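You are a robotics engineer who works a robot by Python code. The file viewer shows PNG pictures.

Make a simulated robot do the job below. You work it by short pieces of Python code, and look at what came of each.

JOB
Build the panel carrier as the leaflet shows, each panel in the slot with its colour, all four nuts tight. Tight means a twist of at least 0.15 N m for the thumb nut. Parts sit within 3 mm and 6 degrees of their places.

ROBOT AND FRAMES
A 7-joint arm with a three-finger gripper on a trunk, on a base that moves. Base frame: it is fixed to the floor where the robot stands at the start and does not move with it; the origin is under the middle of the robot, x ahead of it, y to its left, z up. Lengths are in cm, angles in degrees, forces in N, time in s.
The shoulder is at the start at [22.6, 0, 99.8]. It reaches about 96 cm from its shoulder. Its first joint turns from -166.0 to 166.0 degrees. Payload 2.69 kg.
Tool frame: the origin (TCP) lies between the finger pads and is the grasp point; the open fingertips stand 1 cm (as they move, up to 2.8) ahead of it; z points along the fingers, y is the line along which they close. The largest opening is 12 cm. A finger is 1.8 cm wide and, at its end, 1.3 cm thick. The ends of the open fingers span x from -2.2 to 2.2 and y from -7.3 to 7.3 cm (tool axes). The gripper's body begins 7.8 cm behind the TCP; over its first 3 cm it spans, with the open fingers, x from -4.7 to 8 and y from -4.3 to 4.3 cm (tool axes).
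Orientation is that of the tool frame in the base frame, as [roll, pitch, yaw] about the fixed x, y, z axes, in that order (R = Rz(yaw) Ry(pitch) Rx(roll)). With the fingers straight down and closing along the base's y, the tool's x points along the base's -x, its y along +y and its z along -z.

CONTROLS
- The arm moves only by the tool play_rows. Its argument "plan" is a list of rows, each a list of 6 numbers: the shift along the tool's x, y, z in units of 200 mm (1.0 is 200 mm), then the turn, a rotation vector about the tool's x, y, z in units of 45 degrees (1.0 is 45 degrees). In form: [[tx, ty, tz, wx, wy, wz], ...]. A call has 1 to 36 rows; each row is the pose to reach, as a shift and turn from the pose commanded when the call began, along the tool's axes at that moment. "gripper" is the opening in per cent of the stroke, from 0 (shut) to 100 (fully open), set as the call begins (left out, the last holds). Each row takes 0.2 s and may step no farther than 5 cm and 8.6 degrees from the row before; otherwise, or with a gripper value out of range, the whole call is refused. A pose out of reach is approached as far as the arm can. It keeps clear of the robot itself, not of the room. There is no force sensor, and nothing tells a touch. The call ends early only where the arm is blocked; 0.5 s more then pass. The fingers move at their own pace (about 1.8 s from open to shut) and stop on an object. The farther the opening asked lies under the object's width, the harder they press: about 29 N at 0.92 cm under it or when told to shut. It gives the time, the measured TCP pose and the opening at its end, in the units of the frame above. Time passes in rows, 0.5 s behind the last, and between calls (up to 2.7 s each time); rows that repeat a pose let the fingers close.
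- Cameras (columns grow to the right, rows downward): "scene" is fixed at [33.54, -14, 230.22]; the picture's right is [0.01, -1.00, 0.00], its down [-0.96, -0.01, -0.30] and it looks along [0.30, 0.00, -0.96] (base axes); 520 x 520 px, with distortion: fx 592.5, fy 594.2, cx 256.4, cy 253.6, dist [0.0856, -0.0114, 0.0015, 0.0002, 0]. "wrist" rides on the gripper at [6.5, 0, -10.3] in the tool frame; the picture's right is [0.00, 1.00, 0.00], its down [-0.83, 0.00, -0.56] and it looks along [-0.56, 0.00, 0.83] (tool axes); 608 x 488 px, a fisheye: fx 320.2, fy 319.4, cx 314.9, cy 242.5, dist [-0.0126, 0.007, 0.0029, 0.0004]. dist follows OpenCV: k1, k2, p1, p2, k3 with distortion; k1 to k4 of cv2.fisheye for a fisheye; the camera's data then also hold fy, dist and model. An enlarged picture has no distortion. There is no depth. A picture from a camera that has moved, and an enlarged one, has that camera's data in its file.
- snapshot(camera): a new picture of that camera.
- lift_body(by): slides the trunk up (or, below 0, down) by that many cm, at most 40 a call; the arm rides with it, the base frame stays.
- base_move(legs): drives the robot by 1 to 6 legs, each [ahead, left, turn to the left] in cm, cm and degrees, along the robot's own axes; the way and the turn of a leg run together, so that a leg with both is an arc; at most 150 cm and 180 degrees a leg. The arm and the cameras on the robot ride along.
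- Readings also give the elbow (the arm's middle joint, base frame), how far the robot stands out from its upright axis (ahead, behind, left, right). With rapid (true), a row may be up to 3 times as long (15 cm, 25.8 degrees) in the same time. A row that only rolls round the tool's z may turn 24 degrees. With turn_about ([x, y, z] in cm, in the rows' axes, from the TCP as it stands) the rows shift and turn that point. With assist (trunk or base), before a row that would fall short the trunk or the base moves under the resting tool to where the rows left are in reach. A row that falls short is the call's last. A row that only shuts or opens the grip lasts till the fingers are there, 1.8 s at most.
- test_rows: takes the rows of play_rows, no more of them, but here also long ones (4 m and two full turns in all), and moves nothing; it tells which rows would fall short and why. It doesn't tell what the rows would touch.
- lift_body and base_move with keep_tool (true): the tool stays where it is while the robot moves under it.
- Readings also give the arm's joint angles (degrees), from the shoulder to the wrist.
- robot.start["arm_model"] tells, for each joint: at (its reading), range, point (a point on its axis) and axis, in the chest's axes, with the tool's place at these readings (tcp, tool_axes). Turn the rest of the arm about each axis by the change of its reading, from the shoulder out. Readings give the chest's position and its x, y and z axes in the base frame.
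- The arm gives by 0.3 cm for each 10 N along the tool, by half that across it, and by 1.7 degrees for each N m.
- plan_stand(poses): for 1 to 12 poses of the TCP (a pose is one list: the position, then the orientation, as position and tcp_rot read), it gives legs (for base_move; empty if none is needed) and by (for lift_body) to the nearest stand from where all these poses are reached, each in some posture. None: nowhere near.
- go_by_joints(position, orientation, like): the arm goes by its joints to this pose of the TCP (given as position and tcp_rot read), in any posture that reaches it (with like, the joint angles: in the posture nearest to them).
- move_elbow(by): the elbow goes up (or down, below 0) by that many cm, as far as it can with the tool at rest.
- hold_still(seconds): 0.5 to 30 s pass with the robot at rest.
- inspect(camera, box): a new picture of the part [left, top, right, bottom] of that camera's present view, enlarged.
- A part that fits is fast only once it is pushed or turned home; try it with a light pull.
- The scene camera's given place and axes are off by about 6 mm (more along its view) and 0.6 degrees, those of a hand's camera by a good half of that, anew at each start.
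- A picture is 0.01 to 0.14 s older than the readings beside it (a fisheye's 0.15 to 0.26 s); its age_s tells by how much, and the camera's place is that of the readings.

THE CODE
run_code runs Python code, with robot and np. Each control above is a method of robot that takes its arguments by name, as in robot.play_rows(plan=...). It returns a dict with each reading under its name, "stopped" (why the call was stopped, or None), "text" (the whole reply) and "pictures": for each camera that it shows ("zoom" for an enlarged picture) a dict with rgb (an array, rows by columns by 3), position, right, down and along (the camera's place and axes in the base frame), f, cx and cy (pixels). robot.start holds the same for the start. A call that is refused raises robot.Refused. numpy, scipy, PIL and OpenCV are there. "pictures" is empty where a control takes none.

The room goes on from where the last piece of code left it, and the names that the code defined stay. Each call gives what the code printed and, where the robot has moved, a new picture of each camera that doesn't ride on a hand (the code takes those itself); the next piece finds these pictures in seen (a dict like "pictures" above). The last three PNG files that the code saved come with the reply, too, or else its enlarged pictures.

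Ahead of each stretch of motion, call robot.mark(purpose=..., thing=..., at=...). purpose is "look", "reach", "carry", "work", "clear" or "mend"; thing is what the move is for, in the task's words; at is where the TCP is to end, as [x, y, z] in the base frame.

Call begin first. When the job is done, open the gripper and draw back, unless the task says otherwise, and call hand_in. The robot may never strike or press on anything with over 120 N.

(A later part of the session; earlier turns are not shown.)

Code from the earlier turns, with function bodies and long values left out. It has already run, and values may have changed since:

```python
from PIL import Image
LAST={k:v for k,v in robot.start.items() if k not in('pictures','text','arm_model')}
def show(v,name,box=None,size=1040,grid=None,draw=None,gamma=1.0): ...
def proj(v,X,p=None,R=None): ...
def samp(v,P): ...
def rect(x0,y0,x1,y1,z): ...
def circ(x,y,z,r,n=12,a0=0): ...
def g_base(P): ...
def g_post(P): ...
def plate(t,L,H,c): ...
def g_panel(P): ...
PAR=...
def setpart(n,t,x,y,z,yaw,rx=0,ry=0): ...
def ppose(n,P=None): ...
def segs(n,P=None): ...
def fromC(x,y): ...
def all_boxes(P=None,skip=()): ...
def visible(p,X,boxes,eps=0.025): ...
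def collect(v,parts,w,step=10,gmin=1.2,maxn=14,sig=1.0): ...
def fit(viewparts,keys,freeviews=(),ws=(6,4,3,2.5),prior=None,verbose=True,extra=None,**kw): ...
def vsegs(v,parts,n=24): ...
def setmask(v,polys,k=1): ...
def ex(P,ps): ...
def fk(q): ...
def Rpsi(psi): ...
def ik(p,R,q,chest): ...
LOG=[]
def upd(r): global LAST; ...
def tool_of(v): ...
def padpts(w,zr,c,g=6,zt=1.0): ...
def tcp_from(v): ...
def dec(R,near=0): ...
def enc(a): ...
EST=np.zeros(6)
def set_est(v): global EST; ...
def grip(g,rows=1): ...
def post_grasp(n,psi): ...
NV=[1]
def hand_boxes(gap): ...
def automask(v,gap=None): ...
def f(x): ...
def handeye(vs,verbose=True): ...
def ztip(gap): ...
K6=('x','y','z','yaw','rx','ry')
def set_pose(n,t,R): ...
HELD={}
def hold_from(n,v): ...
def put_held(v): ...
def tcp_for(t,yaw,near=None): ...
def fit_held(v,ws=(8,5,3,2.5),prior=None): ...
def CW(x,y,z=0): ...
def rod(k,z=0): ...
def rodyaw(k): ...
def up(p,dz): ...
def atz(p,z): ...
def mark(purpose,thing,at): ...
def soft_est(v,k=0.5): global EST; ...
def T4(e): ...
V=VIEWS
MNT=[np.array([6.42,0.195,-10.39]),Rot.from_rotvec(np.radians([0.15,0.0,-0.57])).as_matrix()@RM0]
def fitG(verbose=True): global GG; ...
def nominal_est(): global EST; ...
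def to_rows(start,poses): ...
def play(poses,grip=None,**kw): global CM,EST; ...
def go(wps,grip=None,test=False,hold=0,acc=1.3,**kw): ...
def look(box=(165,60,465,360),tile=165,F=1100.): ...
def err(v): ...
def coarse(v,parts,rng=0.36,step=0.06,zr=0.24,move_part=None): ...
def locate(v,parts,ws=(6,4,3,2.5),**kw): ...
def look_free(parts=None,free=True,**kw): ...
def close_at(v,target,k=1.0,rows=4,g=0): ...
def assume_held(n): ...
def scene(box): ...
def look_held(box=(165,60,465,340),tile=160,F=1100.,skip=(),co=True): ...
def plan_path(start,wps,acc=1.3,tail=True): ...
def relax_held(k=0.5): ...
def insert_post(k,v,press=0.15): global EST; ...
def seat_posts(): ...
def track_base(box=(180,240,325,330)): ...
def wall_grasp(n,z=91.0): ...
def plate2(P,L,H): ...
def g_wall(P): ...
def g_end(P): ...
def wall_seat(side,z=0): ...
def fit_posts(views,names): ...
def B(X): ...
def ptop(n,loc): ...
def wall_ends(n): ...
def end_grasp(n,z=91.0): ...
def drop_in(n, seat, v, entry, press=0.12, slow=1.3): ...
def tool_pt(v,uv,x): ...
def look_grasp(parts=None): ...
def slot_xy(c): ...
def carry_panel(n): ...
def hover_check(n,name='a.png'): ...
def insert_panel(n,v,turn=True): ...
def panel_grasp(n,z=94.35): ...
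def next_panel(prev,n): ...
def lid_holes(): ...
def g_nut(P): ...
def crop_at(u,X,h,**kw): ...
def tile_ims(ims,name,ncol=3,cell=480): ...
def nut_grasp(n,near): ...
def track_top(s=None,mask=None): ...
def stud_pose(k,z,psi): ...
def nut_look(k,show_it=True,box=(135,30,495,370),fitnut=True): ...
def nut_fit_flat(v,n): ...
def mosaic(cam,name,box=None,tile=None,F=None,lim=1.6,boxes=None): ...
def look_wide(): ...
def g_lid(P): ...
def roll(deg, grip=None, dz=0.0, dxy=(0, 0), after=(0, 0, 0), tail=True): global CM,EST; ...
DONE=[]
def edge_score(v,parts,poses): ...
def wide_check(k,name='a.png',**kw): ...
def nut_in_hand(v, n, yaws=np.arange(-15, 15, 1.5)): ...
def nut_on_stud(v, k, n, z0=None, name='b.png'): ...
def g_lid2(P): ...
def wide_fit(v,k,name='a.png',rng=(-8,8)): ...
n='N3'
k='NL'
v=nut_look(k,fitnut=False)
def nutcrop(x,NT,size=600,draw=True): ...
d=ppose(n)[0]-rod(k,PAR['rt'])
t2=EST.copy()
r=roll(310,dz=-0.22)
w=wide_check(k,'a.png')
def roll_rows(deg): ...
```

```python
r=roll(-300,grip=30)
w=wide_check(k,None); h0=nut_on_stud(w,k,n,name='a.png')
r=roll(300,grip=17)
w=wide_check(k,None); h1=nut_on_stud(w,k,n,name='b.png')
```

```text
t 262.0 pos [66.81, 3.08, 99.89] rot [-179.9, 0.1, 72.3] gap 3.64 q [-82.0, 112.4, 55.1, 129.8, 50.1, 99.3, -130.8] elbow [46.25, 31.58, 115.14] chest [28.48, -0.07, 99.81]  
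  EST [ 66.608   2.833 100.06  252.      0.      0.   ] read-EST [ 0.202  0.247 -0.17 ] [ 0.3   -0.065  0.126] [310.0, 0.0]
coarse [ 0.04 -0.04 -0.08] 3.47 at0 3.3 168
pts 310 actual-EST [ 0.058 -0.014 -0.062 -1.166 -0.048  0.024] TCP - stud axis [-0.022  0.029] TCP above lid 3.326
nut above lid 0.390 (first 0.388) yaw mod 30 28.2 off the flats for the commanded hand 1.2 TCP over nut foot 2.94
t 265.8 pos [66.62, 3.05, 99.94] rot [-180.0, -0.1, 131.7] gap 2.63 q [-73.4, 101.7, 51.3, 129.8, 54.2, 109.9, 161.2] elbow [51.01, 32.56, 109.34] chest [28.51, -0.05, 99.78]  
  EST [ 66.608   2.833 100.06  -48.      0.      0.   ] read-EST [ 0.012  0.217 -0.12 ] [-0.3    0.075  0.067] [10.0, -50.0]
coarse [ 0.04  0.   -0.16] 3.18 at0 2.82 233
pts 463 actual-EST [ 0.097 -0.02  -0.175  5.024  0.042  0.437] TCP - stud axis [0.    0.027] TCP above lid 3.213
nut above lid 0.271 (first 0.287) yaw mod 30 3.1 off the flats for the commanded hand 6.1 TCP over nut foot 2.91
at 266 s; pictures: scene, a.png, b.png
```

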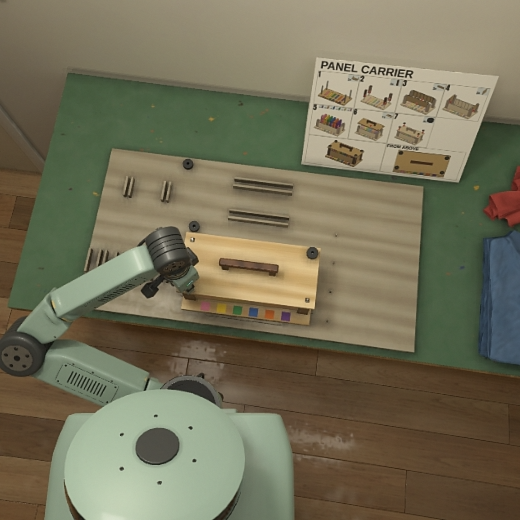

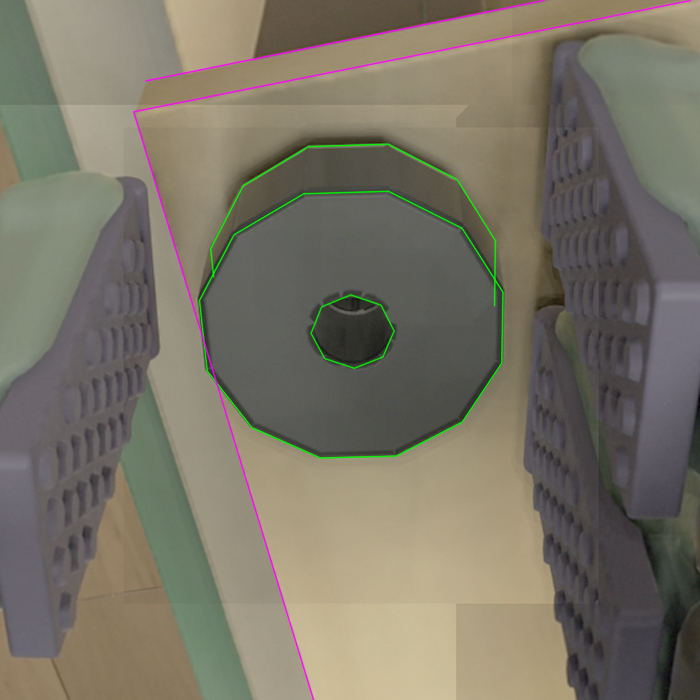

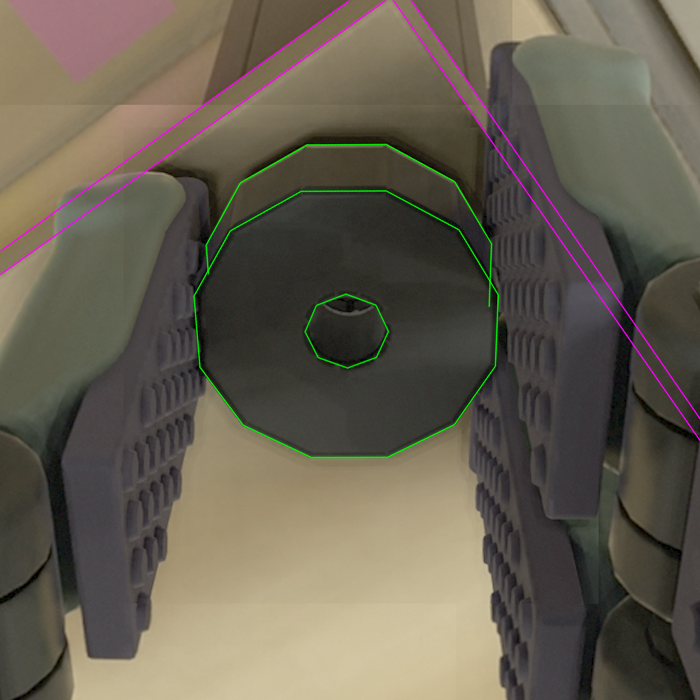

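```python
def meas(k,n,name=None):
    w=wide_check(k,None); h=nut_on_stud(w,k,n,name=name); p,R=tcp_from(w)
    rel=(PAR[n+'.yaw']-dec(R,EST[3])[0]+165+15)%30-15; print('   >>> height %.3f  nut vs hand %.1f  yaw30 %.1f'%(h,rel,PAR[n+'.yaw']%30)); return h,rel
for i in range(2):
    roll(-300,grip=30); h,rel0=meas(k,n,'a.png')
    roll(300,grip=17); h,rel=meas(k,n,'b.png')
    if abs(rel-rel0)>6: print('slipped'); break
```

```text
t 269.5 pos [66.67, 3.06, 99.97] rot [-179.9, 0.0, 72.2] gap 3.65 q [-82.5, 113.1, 55.4, 129.9, 49.9, 98.5, -130.1] elbow [45.39, 31.63, 115.7] chest [28.53, -0.01, 99.98]  
  EST [ 66.608   2.833 100.06  252.      0.      0.   ] read-EST [ 0.062  0.227 -0.09 ] [0.2   0.031 0.095] [310.0, 0.0]
coarse [ 0.08 -0.04  0.  ] 3.02 at0 2.22 165
pts 305 actual-EST [ 0.115 -0.002 -0.067 -0.589 -0.114 -0.083] TCP - stud axis [0.039 0.039] TCP above lid 3.321
nut above lid 0.305 (first 0.306) yaw mod 30 28.0 off the flats for the commanded hand 1.0 TCP over nut foot 3.02
   >>> height 0.305  nut vs hand 1.6  yaw30 28.0
t 273.5 pos [66.7, 2.99, 99.86] rot [-179.8, -0.1, 131.7] gap 2.62 q [-74.1, 102.6, 51.9, 129.8, 54.1, 109.0, 162.0] elbow [51.03, 32.34, 109.81] chest [28.55, -0.03, 99.87]  
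  EST [ 66.608   2.833 100.06  -48.      0.      0.   ] read-EST [ 0.092  0.157 -0.2  ] [-0.3   -0.058  0.216] [10.0, -40.0]
coarse [ 0.08 -0.04 -0.16] 3.38 at0 2.72 165
pts 340 actual-EST [ 0.124 -0.057 -0.136  0.292  0.166  0.277] TCP - stud axis [ 0.035 -0.006] TCP above lid 3.251
nut above lid 0.195 (first 0.214) yaw mod 30 27.5 off the flats for the commanded hand 0.5 TCP over nut foot 3.02
   >>> height 0.195  nut vs hand 0.2  yaw30 27.5
t 277.3 pos [66.69, 3.21, 100.02] rot [-180.0, 0.1, 72.0] gap 3.57 q [-82.0, 112.6, 55.1, 129.7, 50.0, 99.2, -130.2] elbow [46.16, 32.0, 115.64] chest [28.55, -0.01, 99.82]  
  EST [ 66.608   2.833 100.06  252.      0.      0.   ] read-EST [ 0.082  0.377 -0.04 ] [ 0.    -0.095  0.031] [310.0, 0.0]
coarse [ 0.08 -0.04 -0.08] 3.35 at0 2.64 164
pts 303 actual-EST [ 0.084 -0.022 -0.05   0.061 -0.035 -0.051] TCP - stud axis [0.007 0.022] TCP above lid 3.338
nut above lid 0.222 (first 0.222) yaw mod 30 27.4 off the flats for the commanded hand 0.4 TCP over nut foot 3.12
   >>> height 0.222  nut vs hand 0.4  yaw30 27.4
t 281.7 pos [66.76, 3.01, 99.83] rot [-179.9, -0.2, 131.8] gap 2.66 q [-73.7, 102.3, 51.5, 129.6, 54.0, 109.6, 161.5] elbow [50.64, 32.54, 109.38] chest [28.54, 0.08, 99.8]  
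  EST [ 66.608   2.833 100.06  -48.      0.      0.   ] read-EST [ 0.152  0.177 -0.23 ] [-0.2    0.082  0.208] [10.0, -40.0]
coarse [ 0.04 -0.04 -0.16] 3.49 at0 3.25 159
pts 322 actual-EST [ 0.05  -0.047 -0.136 -0.033  0.132  0.243] TCP - stud axis [-0.039  0.004] TCP above lid 3.252
nut above lid 0.143 (first 0.143) yaw mod 30 9.0 off the flats for the commanded hand 12.0 TCP over nut foot 3.11
   >>> height 0.143  nut vs hand 12.0  yaw30 9.0
slipped
at 282 s; pictures: scene, a.png, b.png
```

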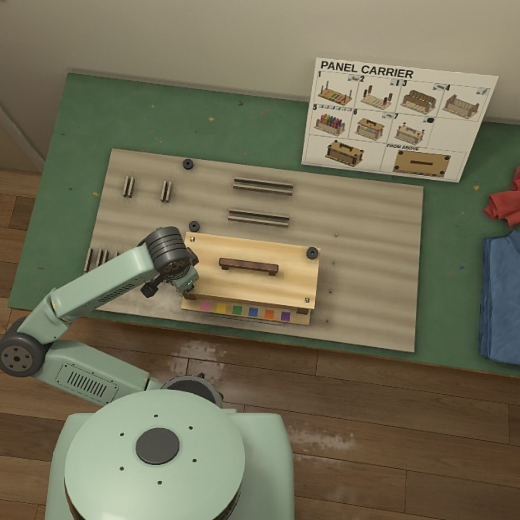

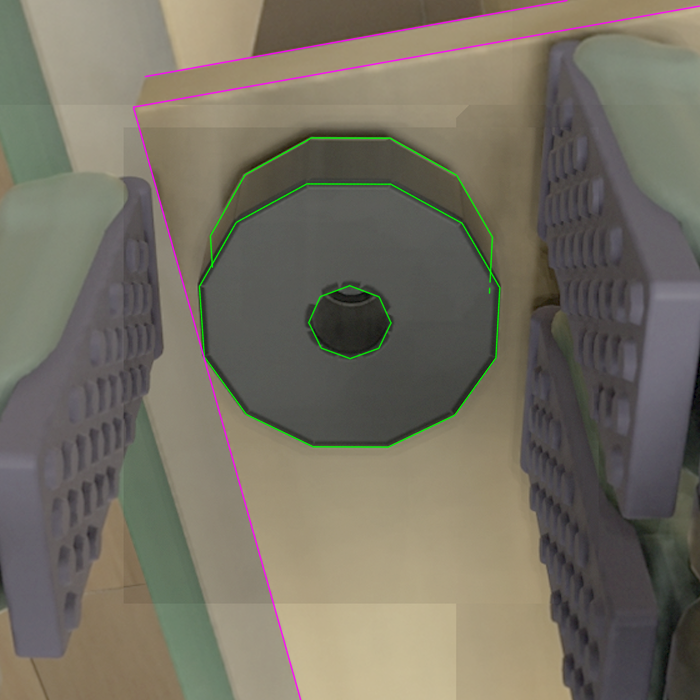

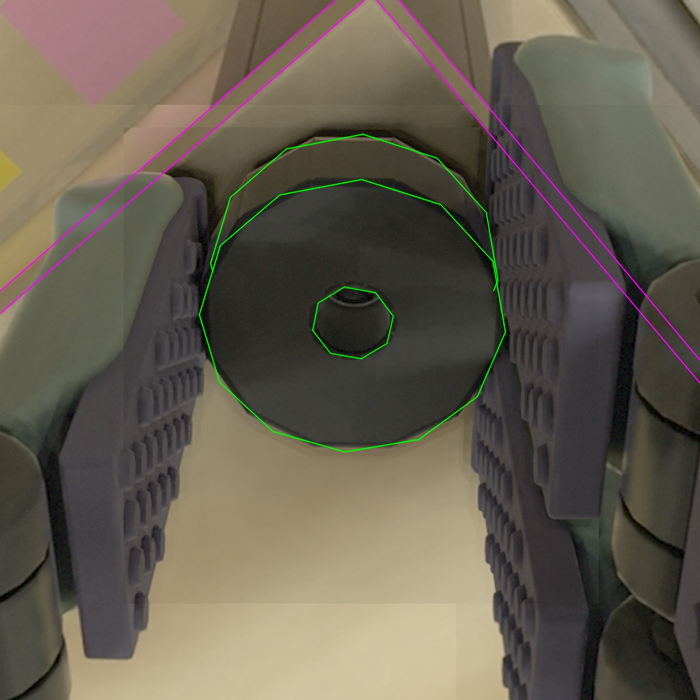

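```python
def nut_rel(w,n,z=3.15,name=None):
    # the nut's turn against the hand, from its outline alone (own search over the place in the hand)
    sv={q:PAR[n+'.'+q] for q in K6}; p,R=tcp_from(w); ps=dec(R,EST[3])[0]; res=[]
    t=np.array([.15,.3,.5,.7,.85]); PAR[n+'.rx']=PAR[n+'.ry']=0
    for rel in np.arange(-15,15,1.5):
        PAR[n+'.yaw']=ps-165+rel; best=(-1,)
        c=p+R@[0,0,z]; PAR[n+'.x'],PAR[n+'.y'],PAR[n+'.z']=c
        S=segs(n); zt=S[:,:,2].max(); top=S[(np.abs(S[:,:,2]-zt)<0.01).all(1)&(np.linalg.norm(S[:,0,:2]-c[:2],axis=1)>1)]
        X=top[:,0,None]+t[None,:,None]*(top[:,1]-top[:,0])[:,None]; u0=proj(w,X); d=proj(w,top[:,1])-proj(w,top[:,0]); d/=np.linalg.norm(d,axis=1,keepdims=True); nr=np.c_[-d[:,1],d[:,0]][:,None]; uc=u0.mean((0,1))
        for s in (0.975,0.9875,1,1.0125,1.025):
            for du in range(-14,15,2):
                for dv in range(-20,21,2):
                    u=uc+(u0-uc)*s+[du,dv]; sc=np.minimum(np.linalg.norm(samp(w,u+1.5*nr)-samp(w,u-1.5*nr),axis=-1),40).mean()
                    if sc>best[0]: best=(sc,s,du,dv)
        res.append((rel,)+best)
    for q in K6: PAR[n+'.'+q]=sv[q]
    res=np.array(res); i=res[:,1].argmax(); y0,y1,y2=res[i-1,1],res[i,1],res[(i+1)%len(res),1]
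    rel=res[i,0]+1.5*0.5*(y0-y2)/(y0-2*y1+y2)
    print('   nut vs hand %.1f'%rel,'world yaw30 %.1f'%((ps-165+rel)%30),'score %.1f (worst %.1f)'%(y1,res[:,1].min()),res[i,2:]); return rel
w=V['V%d'%NV[0]]
nut_rel(w,n); nut_rel(V['V%d'%(NV[0]-1)],n); nut_rel(V['V65'],'N1'); nut_rel(V['V67'],'N1'); nut_rel(V['V69'],'N1')
show(w,'a.png',[w.cx-300,w.cy-380,w.cx+260,w.cy+180],size=800,gamma=0.55);
```

```text
nut vs hand -1.2 world yaw30 25.8 score 23.5 (worst 16.8) [1.025 2.    2.   ]
   nut vs hand 0.3 world yaw30 27.3 score 31.0 (worst 23.8) [0.988 2.    4.   ]
   nut vs hand -14.1 world yaw30 19.8 score 24.0 (worst 18.8) [ 1.012  2.    -8.   ]
   nut vs hand -12.0 world yaw30 18.3 score 24.5 (worst 18.3) [ 1.012  2.    -6.   ]
   nut vs hand -3.6 world yaw30 19.2 score 26.2 (worst 20.2) [ 1.012  2.    -2.   ]
at 282 s; pictures: a.png
```

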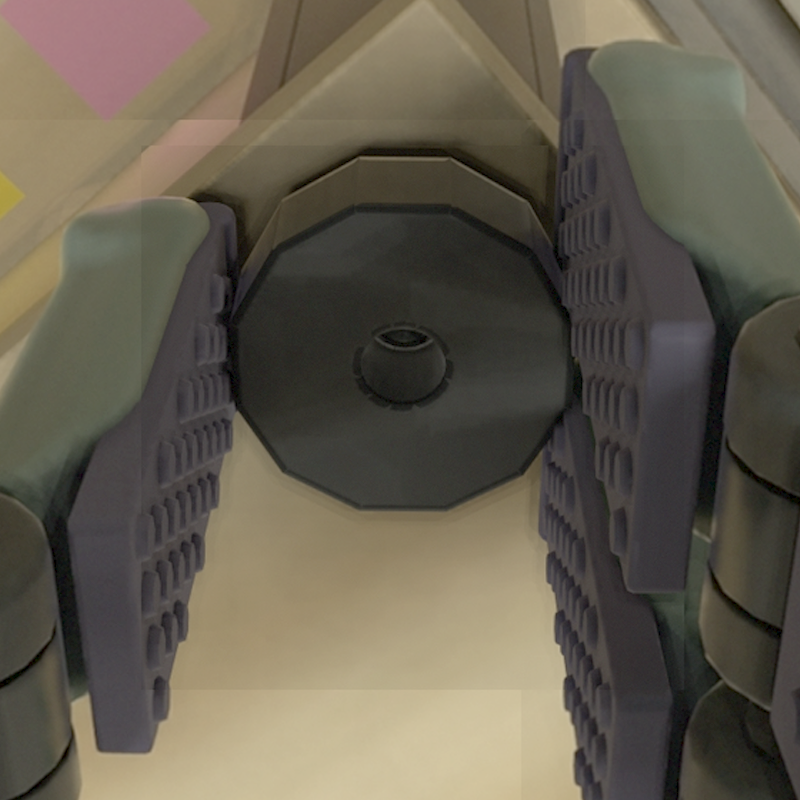

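```python
def meas(k,n,name=None):
    w=wide_check(k,None); rel=nut_rel(w,n); p,R=tcp_from(w); zl=PAR['base.z']+PAR['pH']+PAR['lt']; c=rod(k)
    PAR[n+'.x'],PAR[n+'.y'],PAR[n+'.rx'],PAR[n+'.ry']=c[0],c[1],0,0; PAR[n+'.yaw']=dec(R,EST[3])[0]-165+rel; best=None
    for z in np.arange(-0.2,0.7,0.02):
        PAR[n+'.z']=zl+z; S=segs(n)[:12]; t=np.array([.2,.4,.6,.8]); X=(S[:,0,None]+t[None,:,None]*(S[:,1]-S[:,0])[:,None]); u=proj(w,X); d=proj(w,S[:,1])-proj(w,S[:,0]); d/=np.linalg.norm(d,axis=1,keepdims=True); nr=np.c_[-d[:,1],d[:,0]][:,None]
        sc=np.minimum(np.linalg.norm(samp(w,u+3*nr)-samp(w,u-3*nr),axis=-1),60).mean()
        if best is None or sc>best[0]: best=(sc,z)
    PAR[n+'.z']=zl+best[1]
    fit([(w,[n])],[n+'.'+q for q in('x','y','z','yaw')],[],ws=(5,4,3,2.5),prior=dict(x=.002,y=.002,z=.3,yaw=1),verbose=False)
    h=PAR[n+'.z']-zl; print('   >>> height %.3f  nut vs hand %.1f  yaw30 %.1f'%(h,rel,PAR[n+'.yaw']%30))
    if name: show(w,name,[w.cx-300,w.cy-380,w.cx+260,w.cy+180],size=700,gamma=0.55,draw=vsegs(w,[n,'lid']))
    return h,rel
roll(-300,grip=30); h,rel0=meas(k,n,'a.png')
roll(300,grip=17); h,rel=meas(k,n,'b.png')
```

```text
t 286.2 pos [66.65, 3.18, 100.01] rot [-180.0, -0.2, 72.1] gap 3.57 q [-81.7, 112.2, 55.0, 129.8, 50.2, 99.7, -131.0] elbow [45.99, 31.55, 115.25] chest [28.49, 0.04, 99.78]  
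  EST [ 66.608   2.833 100.06  252.      0.      0.   ] read-EST [ 0.042  0.347 -0.05 ] [ 0.1    0.19  -0.061] [310.0, 0.0]
coarse [0. 0. 0.] 3.1 at0 3.1 165
pts 310 actual-EST [-0.039 -0.058  0.038  0.352  0.126  0.071] TCP - stud axis [-0.121 -0.008] TCP above lid 3.426
   nut vs hand 0.5 world yaw30 27.8 score 32.4 (worst 25.9) [ 0.988 10.    -8.   ]
   >>> height 0.141  nut vs hand 0.5  yaw30 27.9
t 290.1 pos [66.69, 3.0, 100.12] rot [179.9, -0.1, 132.3] gap 2.65 q [-73.8, 102.3, 51.4, 129.8, 54.1, 109.5, 161.0] elbow [50.65, 32.55, 109.51] chest [28.48, -0.09, 99.75]  
  EST [ 66.608   2.833 100.06  -48.      0.      0.   ] read-EST [0.082 0.167 0.06 ] [ 0.3    0.141 -0.007] [10.0, -50.0]
coarse [ 0.08 -0.08 -0.16] 3.24 at0 2.12 177
pts 367 actual-EST [ 0.066 -0.09  -0.063  1.392  0.343  0.159] TCP - stud axis [-0.019 -0.031] TCP above lid 3.325
   nut vs hand 1.0 world yaw30 29.4 score 24.3 (worst 17.7) [ 1.012  2.    -6.   ]
   >>> height 0.064  nut vs hand 1.0  yaw30 29.2
at 290 s; pictures: scene, a.png, b.png
```

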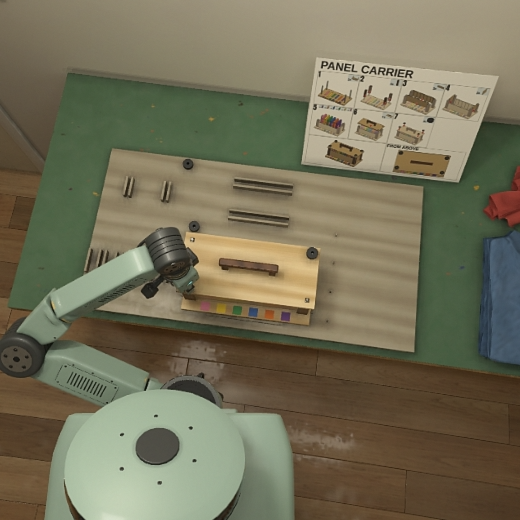

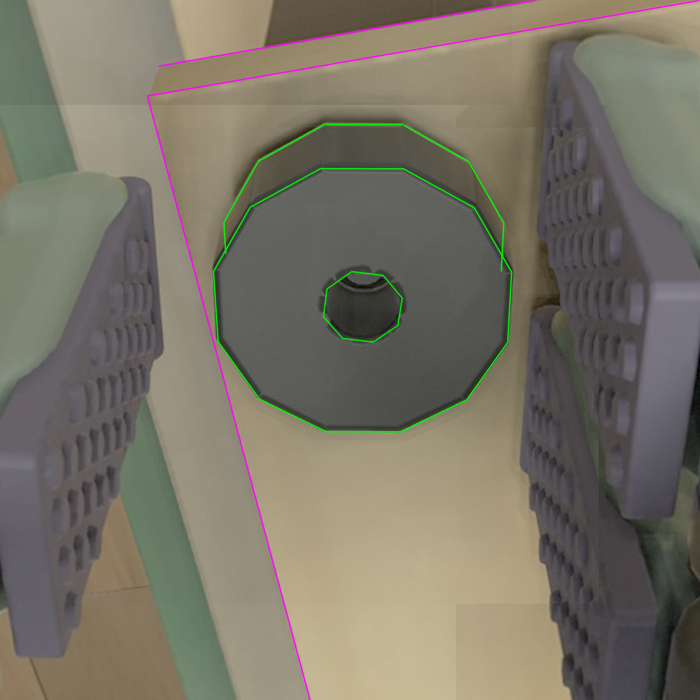

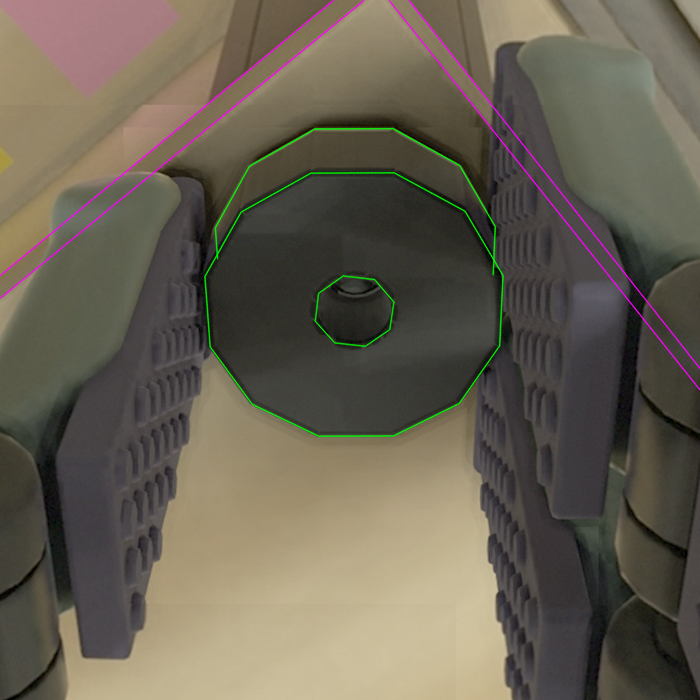

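```python
r=roll(9,grip=0); h,rel=meas(k,n,'a.png')
```

```text
t 291.3 pos [66.69, 3.04, 100.13] rot [180.0, -0.4, 123.5] gap 2.65 q [-71.8, 100.3, 50.6, 129.7, 54.7, 112.0, 167.9] elbow [52.37, 32.08, 108.4] chest [28.47, -0.07, 99.75]  
  EST [ 66.608   2.833 100.06  -57.      0.      0.   ] read-EST [0.082 0.207 0.07 ] [0.5   0.334 0.221] [0.0, -50.0]
coarse [ 0.04 -0.04 -0.16] 3.02 at0 2.4 76
pts 153 actual-EST [ 0.049 -0.057 -0.066  2.983  0.369  0.18 ] TCP - stud axis [-0.037  0.003] TCP above lid 3.321
   nut vs hand 9.0 world yaw30 30.0 score 25.5 (worst 19.4) [ 1.012  2.    -4.   ]
   >>> height 0.059  nut vs hand 9.0  yaw30 29.6
at 291 s; pictures: scene, a.png
```

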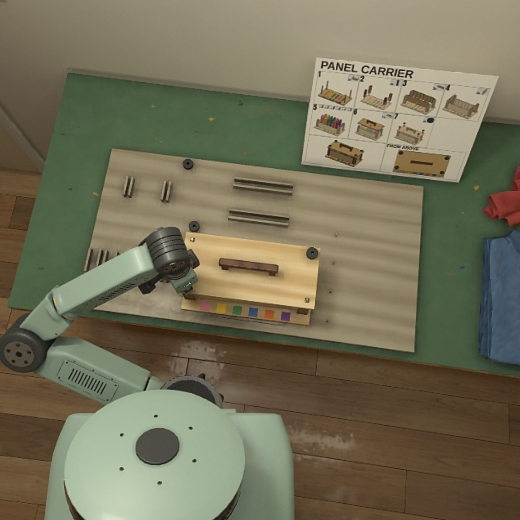

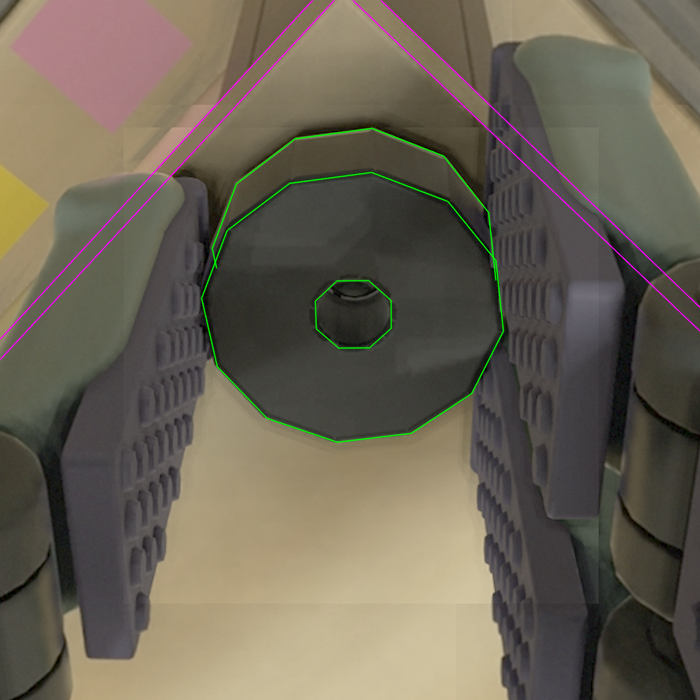

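```python
DONE.append('N3')
mark('clear','thumb nut on the near left post',EST); grip(36)
fitG(False); nominal_est()
n='N2'; g=nut_grasp(n,104); print(g)
a=atz(EST,103.0); a[3]+=20
b=atz(g,102.8); b[3]-=28; b[0]+=0.25
c=atz(g,96.5); c[0]+=0.25
c2=atz(g,91); c2[0]+=0.15
wps=[(a,3.0,2.5),(b,4.5,4),(c,3.6,1),(c2,2.4,1),(g,1.5)]
P=go(wps,test=True); print(np.round(P[:,:4],1))
mark('reach','third thumb nut',g)
go(wps)
v=look_grasp([n,'lid','base']); show(v,'a.png',size=900,draw=vsegs(v,[n,'lid','base']),gamma=0.7)
```

```text
t 292.0 pos [66.71, 2.96, 100.13] rot [-179.9, 0.0, 123.0] gap 4.35 q [-71.8, 99.9, 50.4, 129.6, 54.7, 111.9, 168.4] elbow [52.11, 32.6, 107.97] chest [28.48, -0.09, 99.74]  
nominal-EST [-0. -0.  0.  0.  0.  0.]
[ 85.184   2.481  87.176 103.992   0.      0.   ]
31 rows every row is in reach
[[ 66.6   2.8 100.3 -55.4]
 [ 66.6   2.8 100.9 -51.6]
 [ 66.6   2.8 101.6 -46.3]
 [ 66.6   2.8 102.4 -41. ]
 [ 67.1   2.8 103.  -34.6]
 [ 68.3   2.8 103.  -26.6]
 [ 69.7   2.8 103.  -18.6]
 [ 71.    2.8 103.  -10.6]
 [ 72.3   2.7 102.9  -2.6]
 [ 73.7   2.7 102.9   5.3]
 [ 75.    2.7 102.9  13.3]
 [ 76.3   2.7 102.9  21.3]
 [ 77.7   2.6 102.9  29.3]
 [ 79.    2.6 102.9  37.3]
 [ 80.3   2.6 102.9  45.3]
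 [ 81.7   2.6 102.8  53.3]
 [ 83.    2.5 102.8  61.3]
 [ 84.3   2.5 102.8  69.3]
 [ 85.2   2.5 102.3  76.8]
 [ 85.4   2.5 101.1  83.6]
 [ 85.4   2.5  99.7  90. ]
 [ 85.4   2.5  98.2  96.3]
 [ 85.4   2.5  97.1 101.4]
 [ 85.4   2.5  95.9 103.9]
 [ 85.4   2.5  93.7 104. ]
 [ 85.3   2.5  91.4 104. ]
 [ 85.3   2.5  89.7 104. ]
 [ 85.2   2.5  88.3 104. ]
 [ 85.2   2.5  87.5 104. ]
 [ 85.2   2.5  87.3 104. ]
 [ 85.2   2.5  87.2 104. ]]
t 298.5 pos [85.16, 2.79, 87.2] rot [180.0, 0.1, -75.8] gap 4.35 q [-59.4, 106.6, 85.5, 107.8, 72.8, 89.3, 26.8] elbow [59.12, 27.74, 110.37] chest [28.51, 0.02, 99.7]  
rows 31 EST [ 85.184   2.481  87.176 103.992   0.      0.   ] read-EST [-0.024  0.309  0.024] [0.208 0.097 0.025]
V84/N2:107,0.68

V84 dp [ 0.026  0.228 -0.139] dr [-0.034 -0.018 -0.007] sd [0.016 0.016 0.015 0.068 0.067 0.069]
actual-EST [ 0.03   0.222 -0.143 -0.007 -0.034 -0.018]
at 299 s; pictures: scene, a.png
```

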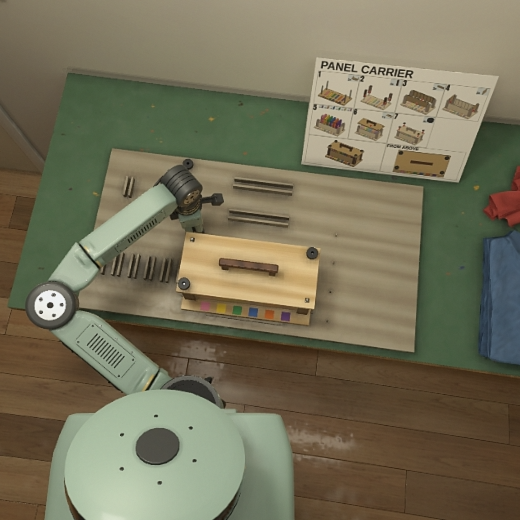

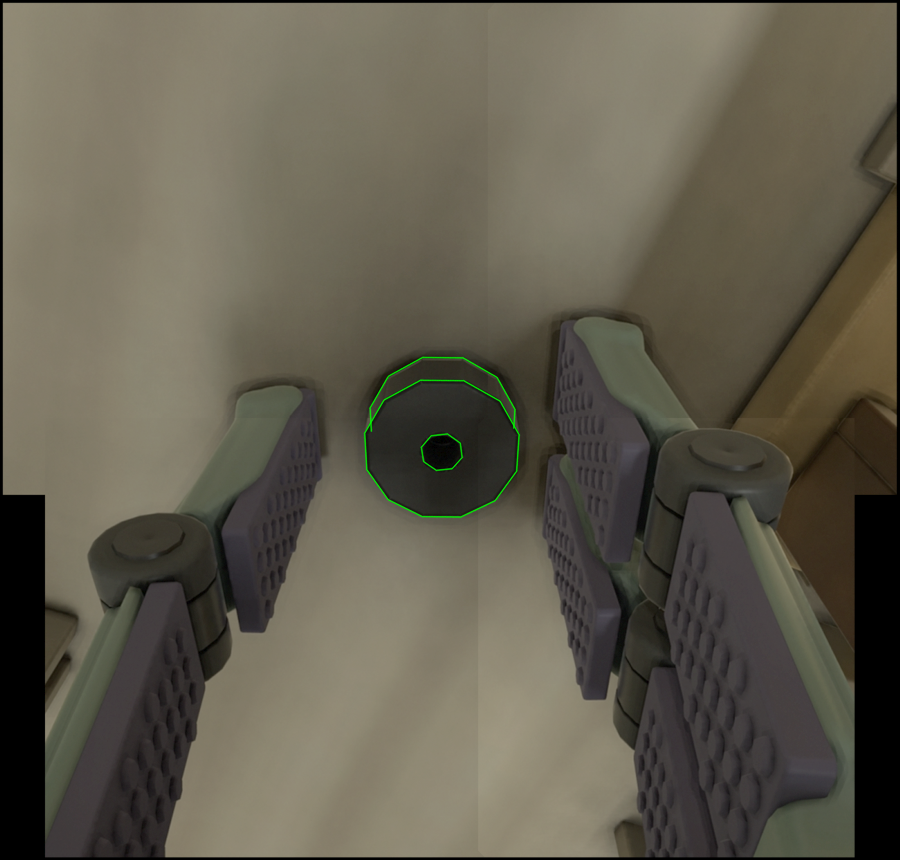

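```python
close_at(v,g,k=0.9)
assert 2.55<LAST['finger_gap']<2.85
assume_held(n); HELD['t']=np.array([-0.04,-0.02,3.25]); fitG(False); nominal_est()
k='NR'; tg=stud_pose(k,PAR['rt']+0.5,220); print(tg)
a0=atz(EST,93); a0[0]+=0.2
a=atz(EST,106); a[3]+=25; a[0]+=0.2
b=atz(tg,105.9); b[3]-=8
wps=[(a0,3.0,1),(a,4.4,4.5),(b,4.5,3),(tg,1.5)]
P=go(wps,test=True); print(np.round(np.c_[P[:,:4],[B(p[:3])[:2] for p in P]],1))
```

```text
actual-EST [ 0.03   0.222 -0.143 -0.007 -0.034 -0.018]
t 299.4 pos [85.18, 2.51, 87.21] rot [179.9, 0.1, -75.8] gap 2.65 q [-59.2, 106.7, 85.4, 107.9, 72.7, 89.3, 26.5] elbow [59.18, 27.59, 110.27] chest [28.52, 0.02, 99.7]  
rows 4 EST [ 85.184   2.481  87.176 103.992   0.      0.   ] read-EST [-0.004  0.029  0.034] [0.208 0.072 0.121]
nominal-EST [-0.027 -0.2    0.143  0.006  0.03   0.016]
[ 63.221 -25.477 101.19  220.      0.      0.   ]
22 rows every row is in reach
[[ 85.2   2.3  88.2 104.   12.9  16. ]
 [ 85.3   2.3  90.4 104.   13.   16. ]
 [ 85.3   2.3  92.7 104.2  13.1  16. ]
 [ 85.4   2.3  95.2 108.2  13.1  16. ]
 [ 85.4   2.3  98.9 115.3  13.1  16. ]
 [ 85.3   2.2 102.9 123.2  13.   16. ]
 [ 84.5   1.2 105.4 131.   12.4  14.9]
 [ 82.7  -1.  106.  138.9  10.9  12.4]
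 [ 80.6  -3.7 106.  147.    9.1   9.5]
 [ 78.4  -6.4 106.  155.1   7.2   6.5]
 [ 76.2  -9.2 106.  163.2   5.4   3.6]
 [ 74.1 -11.9 105.9 171.3   3.6   0.6]
 [ 71.9 -14.6 105.9 179.4   1.8  -2.3]
 [ 69.8 -17.3 105.9 187.5  -0.   -5.3]
 [ 67.6 -20.  105.9 195.6  -1.8  -8.3]
 [ 65.4 -22.7 105.9 203.7  -3.6 -11.2]
 [ 63.8 -24.7 105.5 210.3  -5.  -13.4]
 [ 63.3 -25.4 103.9 215.1  -5.4 -14.2]
 [ 63.2 -25.5 102.4 218.   -5.5 -14.2]
 [ 63.2 -25.5 101.6 219.4  -5.5 -14.2]
 [ 63.2 -25.5 101.3 219.8  -5.5 -14.2]
 [ 63.2 -25.5 101.2 220.   -5.5 -14.2]]
at 299 s; pictures: scene
```

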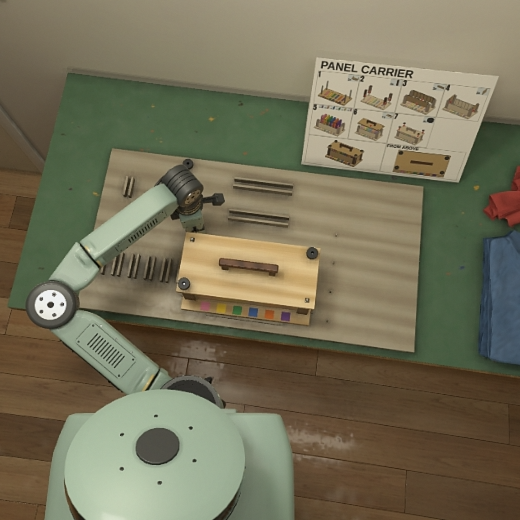

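```python
mark('carry','third thumb nut to the near right post',tg)
go(wps)
w=wide_check(k,'a.png')
vN3=V['V71']
Image.fromarray(np.vstack([np.hstack([nutcrop(vN3,(-0.04,0.008,3.28)),nutcrop(w,(-0.04,0.008,3.28))]),np.hstack([nutcrop(vN3,(0,0,3),draw=False),nutcrop(w,(0,0,3),draw=False)])])).save('b.png')
put_held(w); nut_fit_flat(w,n); print('nut - stud tip',ppose(n)[0]-rod(k,PAR['rt']))
```

```text
t 304.0 pos [63.43, -25.0, 101.08] rot [-179.8, 0.1, 39.9] gap 2.65 q [-23.5, 115.1, 62.6, 118.0, 54.5, 99.7, -143.8] elbow [69.22, 9.77, 116.46] chest [28.48, 0.02, 99.82]  
rows 22 EST [ 63.221 -25.477 101.19  220.      0.      0.   ] read-EST [ 0.209  0.477 -0.11 ] [-0.1    0.089  0.205]
coarse [0.16 0.12 0.24] 2.22 at0 1.76 87
pts 288 actual-EST [ 0.095 -0.015  0.026 -0.112 -0.272 -0.546] TCP - stud axis [ 0.16  -0.016] TCP above lid 4.544
V85/N2:44,0.24
N2.x=63.378(+0.075,s0.006) N2.y=-25.464(+0.054,s0.005) N2.z=98.182(+0.216,s0.014) N2.yaw=115.761(+0.873,s0.544)
in-hand change [ 0.093  0.009 -0.215] [-0.    -0.    -0.873]
in hand [ 0.053 -0.011  3.035] [-104.127    0.       0.   ]
nut - stud tip [0.201 0.023 0.741]
at 304 s; pictures: scene, a.png, b.png
```

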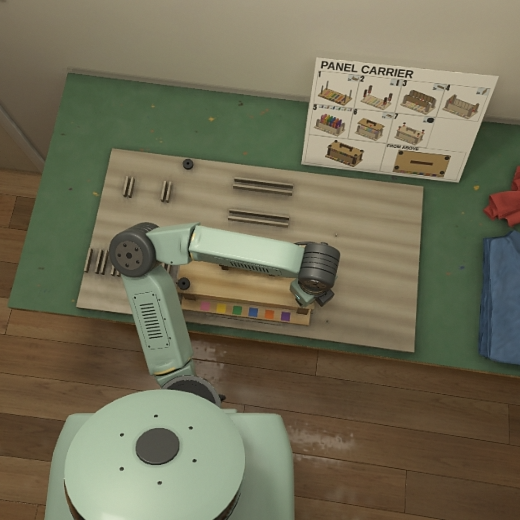

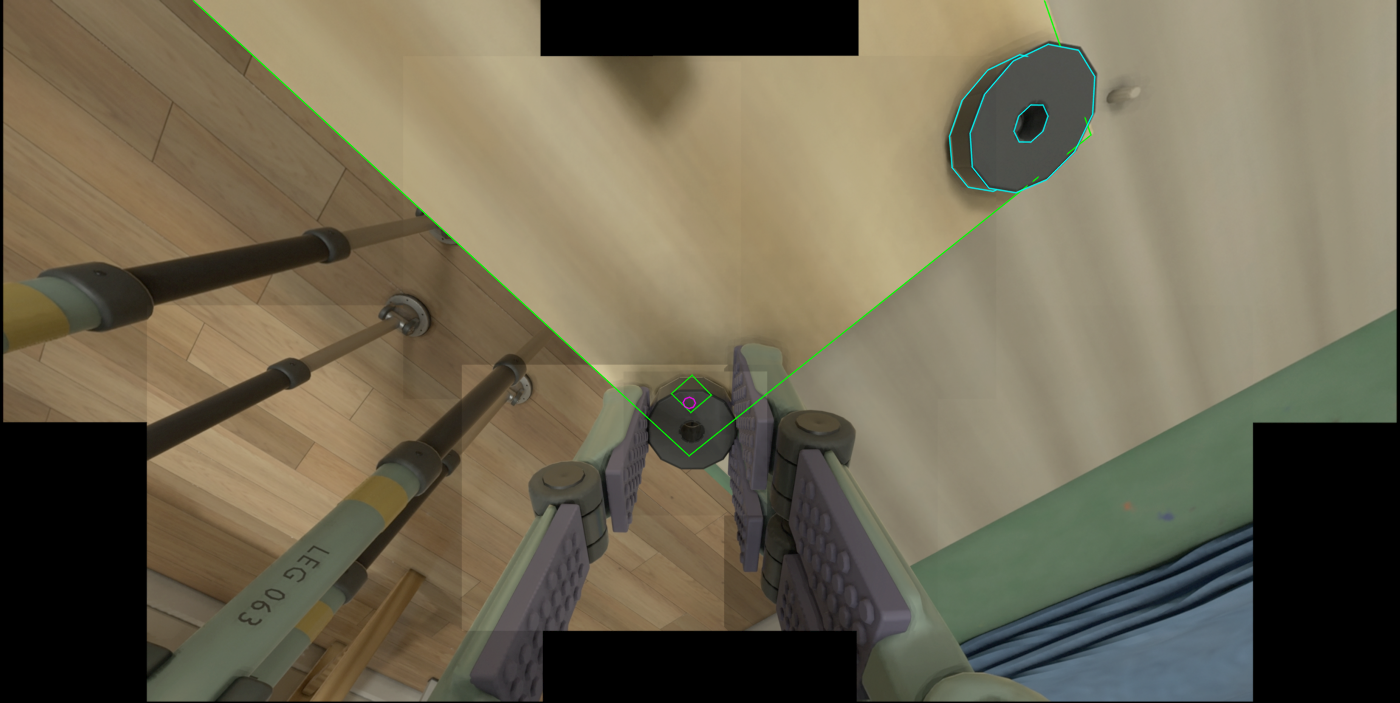

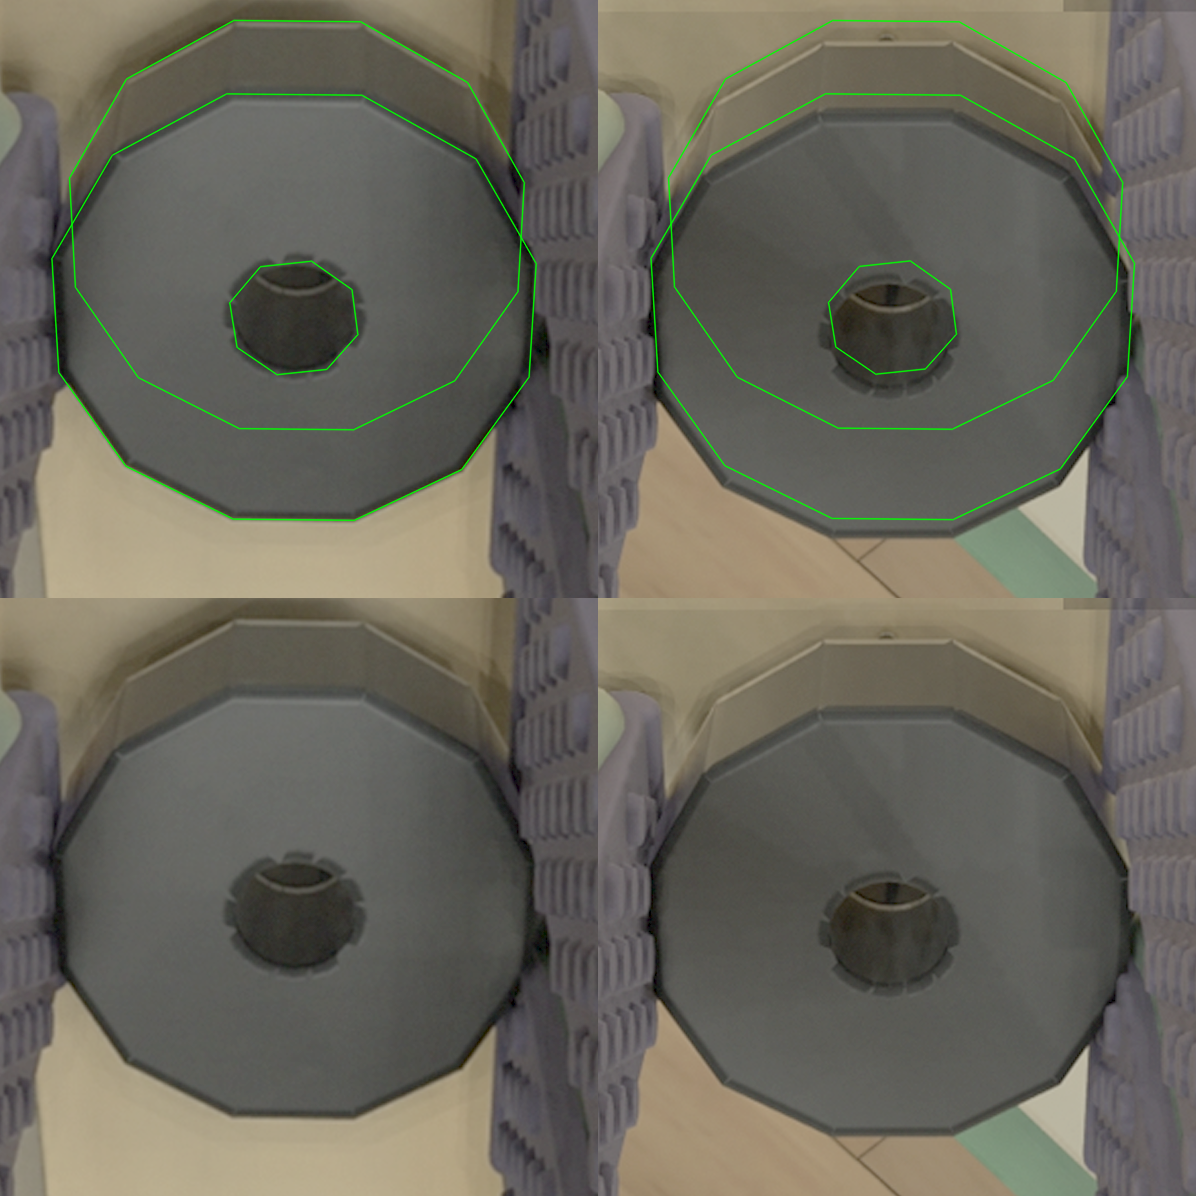

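```python
HELD['t']=np.array([-0.09,-0.014,3.15])
s=scene([170,228,330,330]); show(s,'b.png',size=1000,draw=vsegs(s,['lid','base','N1','N3']))
def reset(w):
    R=enc(w.est[3:]); w.p=w.est[:3]+R@MNT[0]; w.R=R@MNT[1]
for st,pr in [(['lid','base'],(0.3,0.25)),(['lid','base'],(0.15,0.08)),(['lid','base','N1'],(0.15,0.08))]:
    reset(w); put_held(w); w.p=w.p+[0.1,0,0]
    dd=fit([(w,st)],[],[w],ws=(10,7,5,3,2.5),prior={w.name:pr},maxn=40,verbose=False); put_held(w); p,R=tcp_from(w)
    print(st,pr,[len(x['ts']) for x in dd],np.r_[p,dec(R,EST[3])]-EST,'nut-stud',ppose(n)[0]-rod(k,PAR['rt']))
show(w,'a.png',[w.cx-500,w.cy-500,w.cx+500,w.cy+100],size=1400,gamma=0.7,draw=vsegs(w,['lid','base',n]));
```

```text
['lid', 'base'] (0.3, 0.25) [215] [ 0.125 -0.061  0.014 -0.233  0.079 -0.169] nut-stud [ 0.1   -0.093  0.614]
['lid', 'base'] (0.15, 0.08) [206] [ 0.095 -0.094 -0.066 -0.183 -0.022 -0.066] nut-stud [ 0.064 -0.131  0.534]
['lid', 'base', 'N1'] (0.15, 0.08) [216, 160] [ 0.1   -0.05  -0.011 -0.135 -0.182 -0.292] nut-stud [ 0.081 -0.096  0.589]
at 304 s; pictures: b.png, a.png
```

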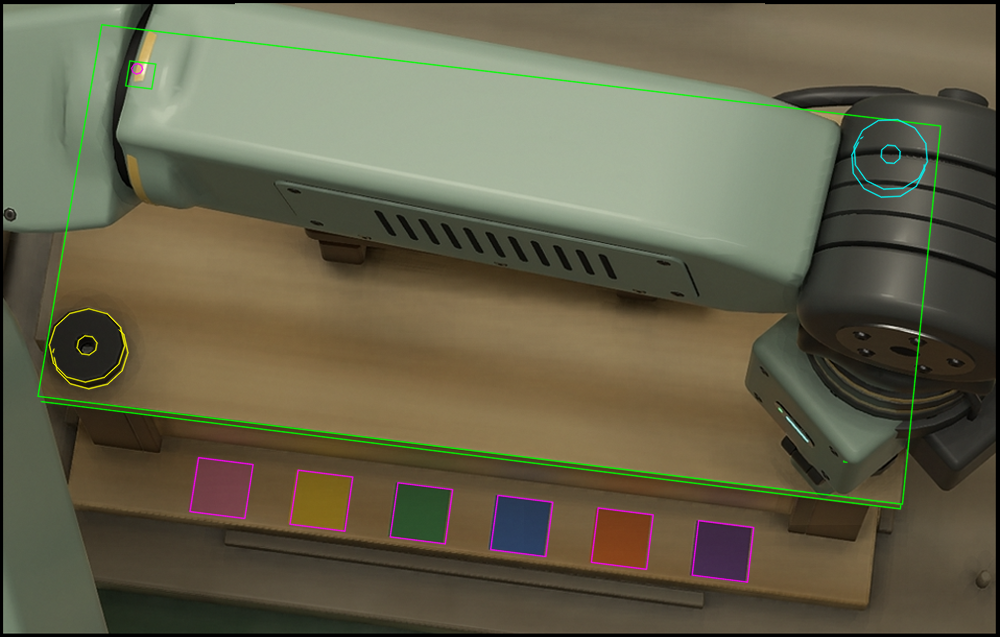

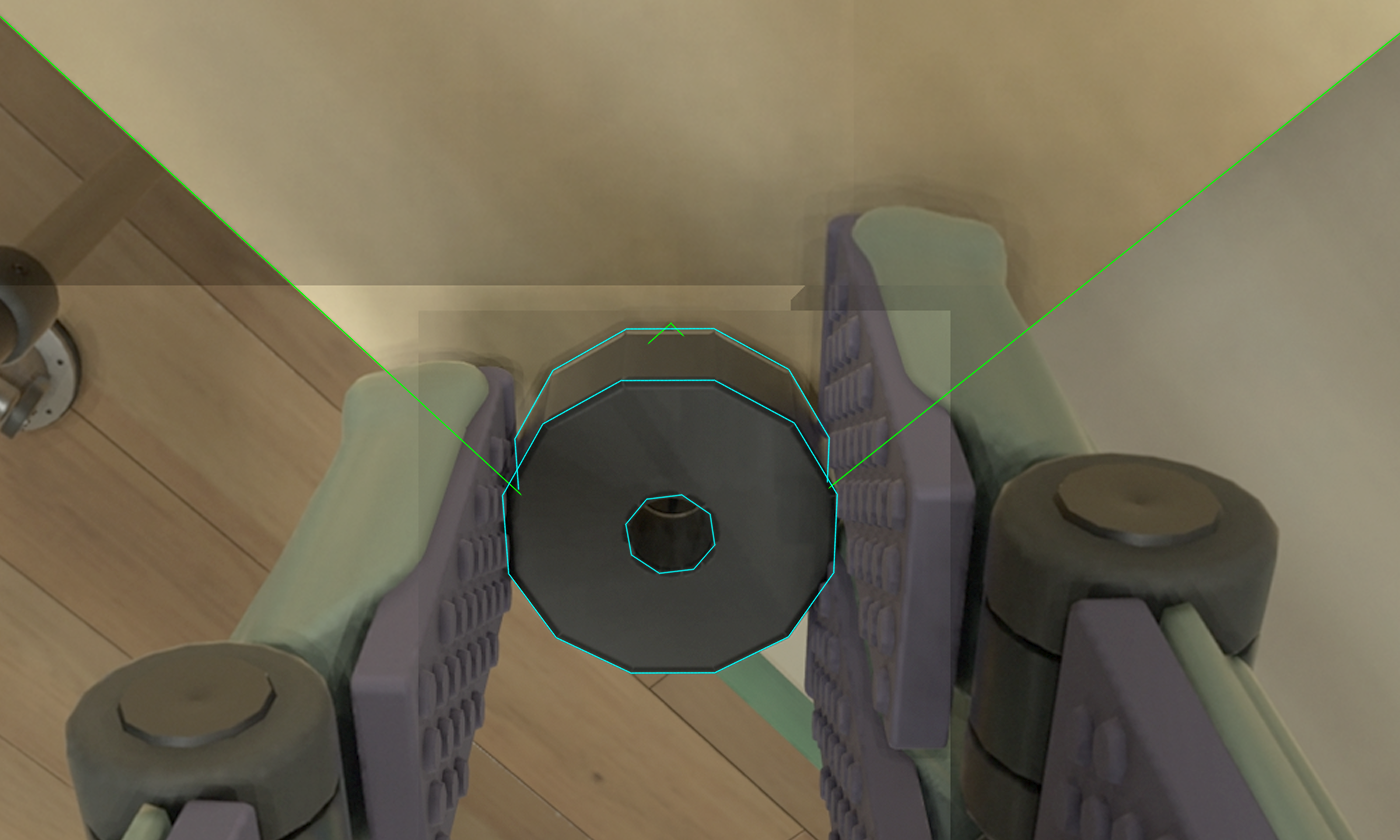

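```python
t2=EST.copy(); t2[:2]-=np.array([0.08,-0.095]); t2[2]=100.17
mark('carry','third thumb nut onto the near right post',t2)
w0=w
go([(atz(t2,100.95),0.4,0.1),(t2,0.3)])
print(LAST["joints allow a turn about the tool's z of"])
w=look_wide(); put_held(w); w.p=w.p+[0.1,-0.05,0.05]
fit([(w,['lid','base'])],[],[w],ws=(10,7,5,3,2.5),prior={w.name:(0.2,0.15)},maxn=40,verbose=False); put_held(w); err(w); print('nut - stud tip',ppose(n)[0]-rod(k,PAR['rt']))
Image.fromarray(np.hstack([nutcrop(w0,HELD['t']),nutcrop(w,HELD['t'])])).save('b.png')
```

```text
t 305.1 pos [63.24, -24.95, 100.35] rot [-179.8, 0.2, 39.9] gap 2.65 q [-23.5, 114.2, 63.0, 118.9, 55.2, 99.4, -144.2] elbow [69.28, 9.9, 116.16] chest [28.46, 0.03, 99.79]  
rows 5 EST [ 63.141 -25.382 100.17  220.      0.      0.   ] read-EST [0.099 0.432 0.18 ] [-0.1    0.025  0.282]
[320.0, -30.0]
actual-EST [ 0.095 -0.064  0.091 -0.109 -0.046 -0.004]
nut - stud tip [-0.019 -0.008 -0.33 ]
at 305 s; pictures: scene, b.png
```

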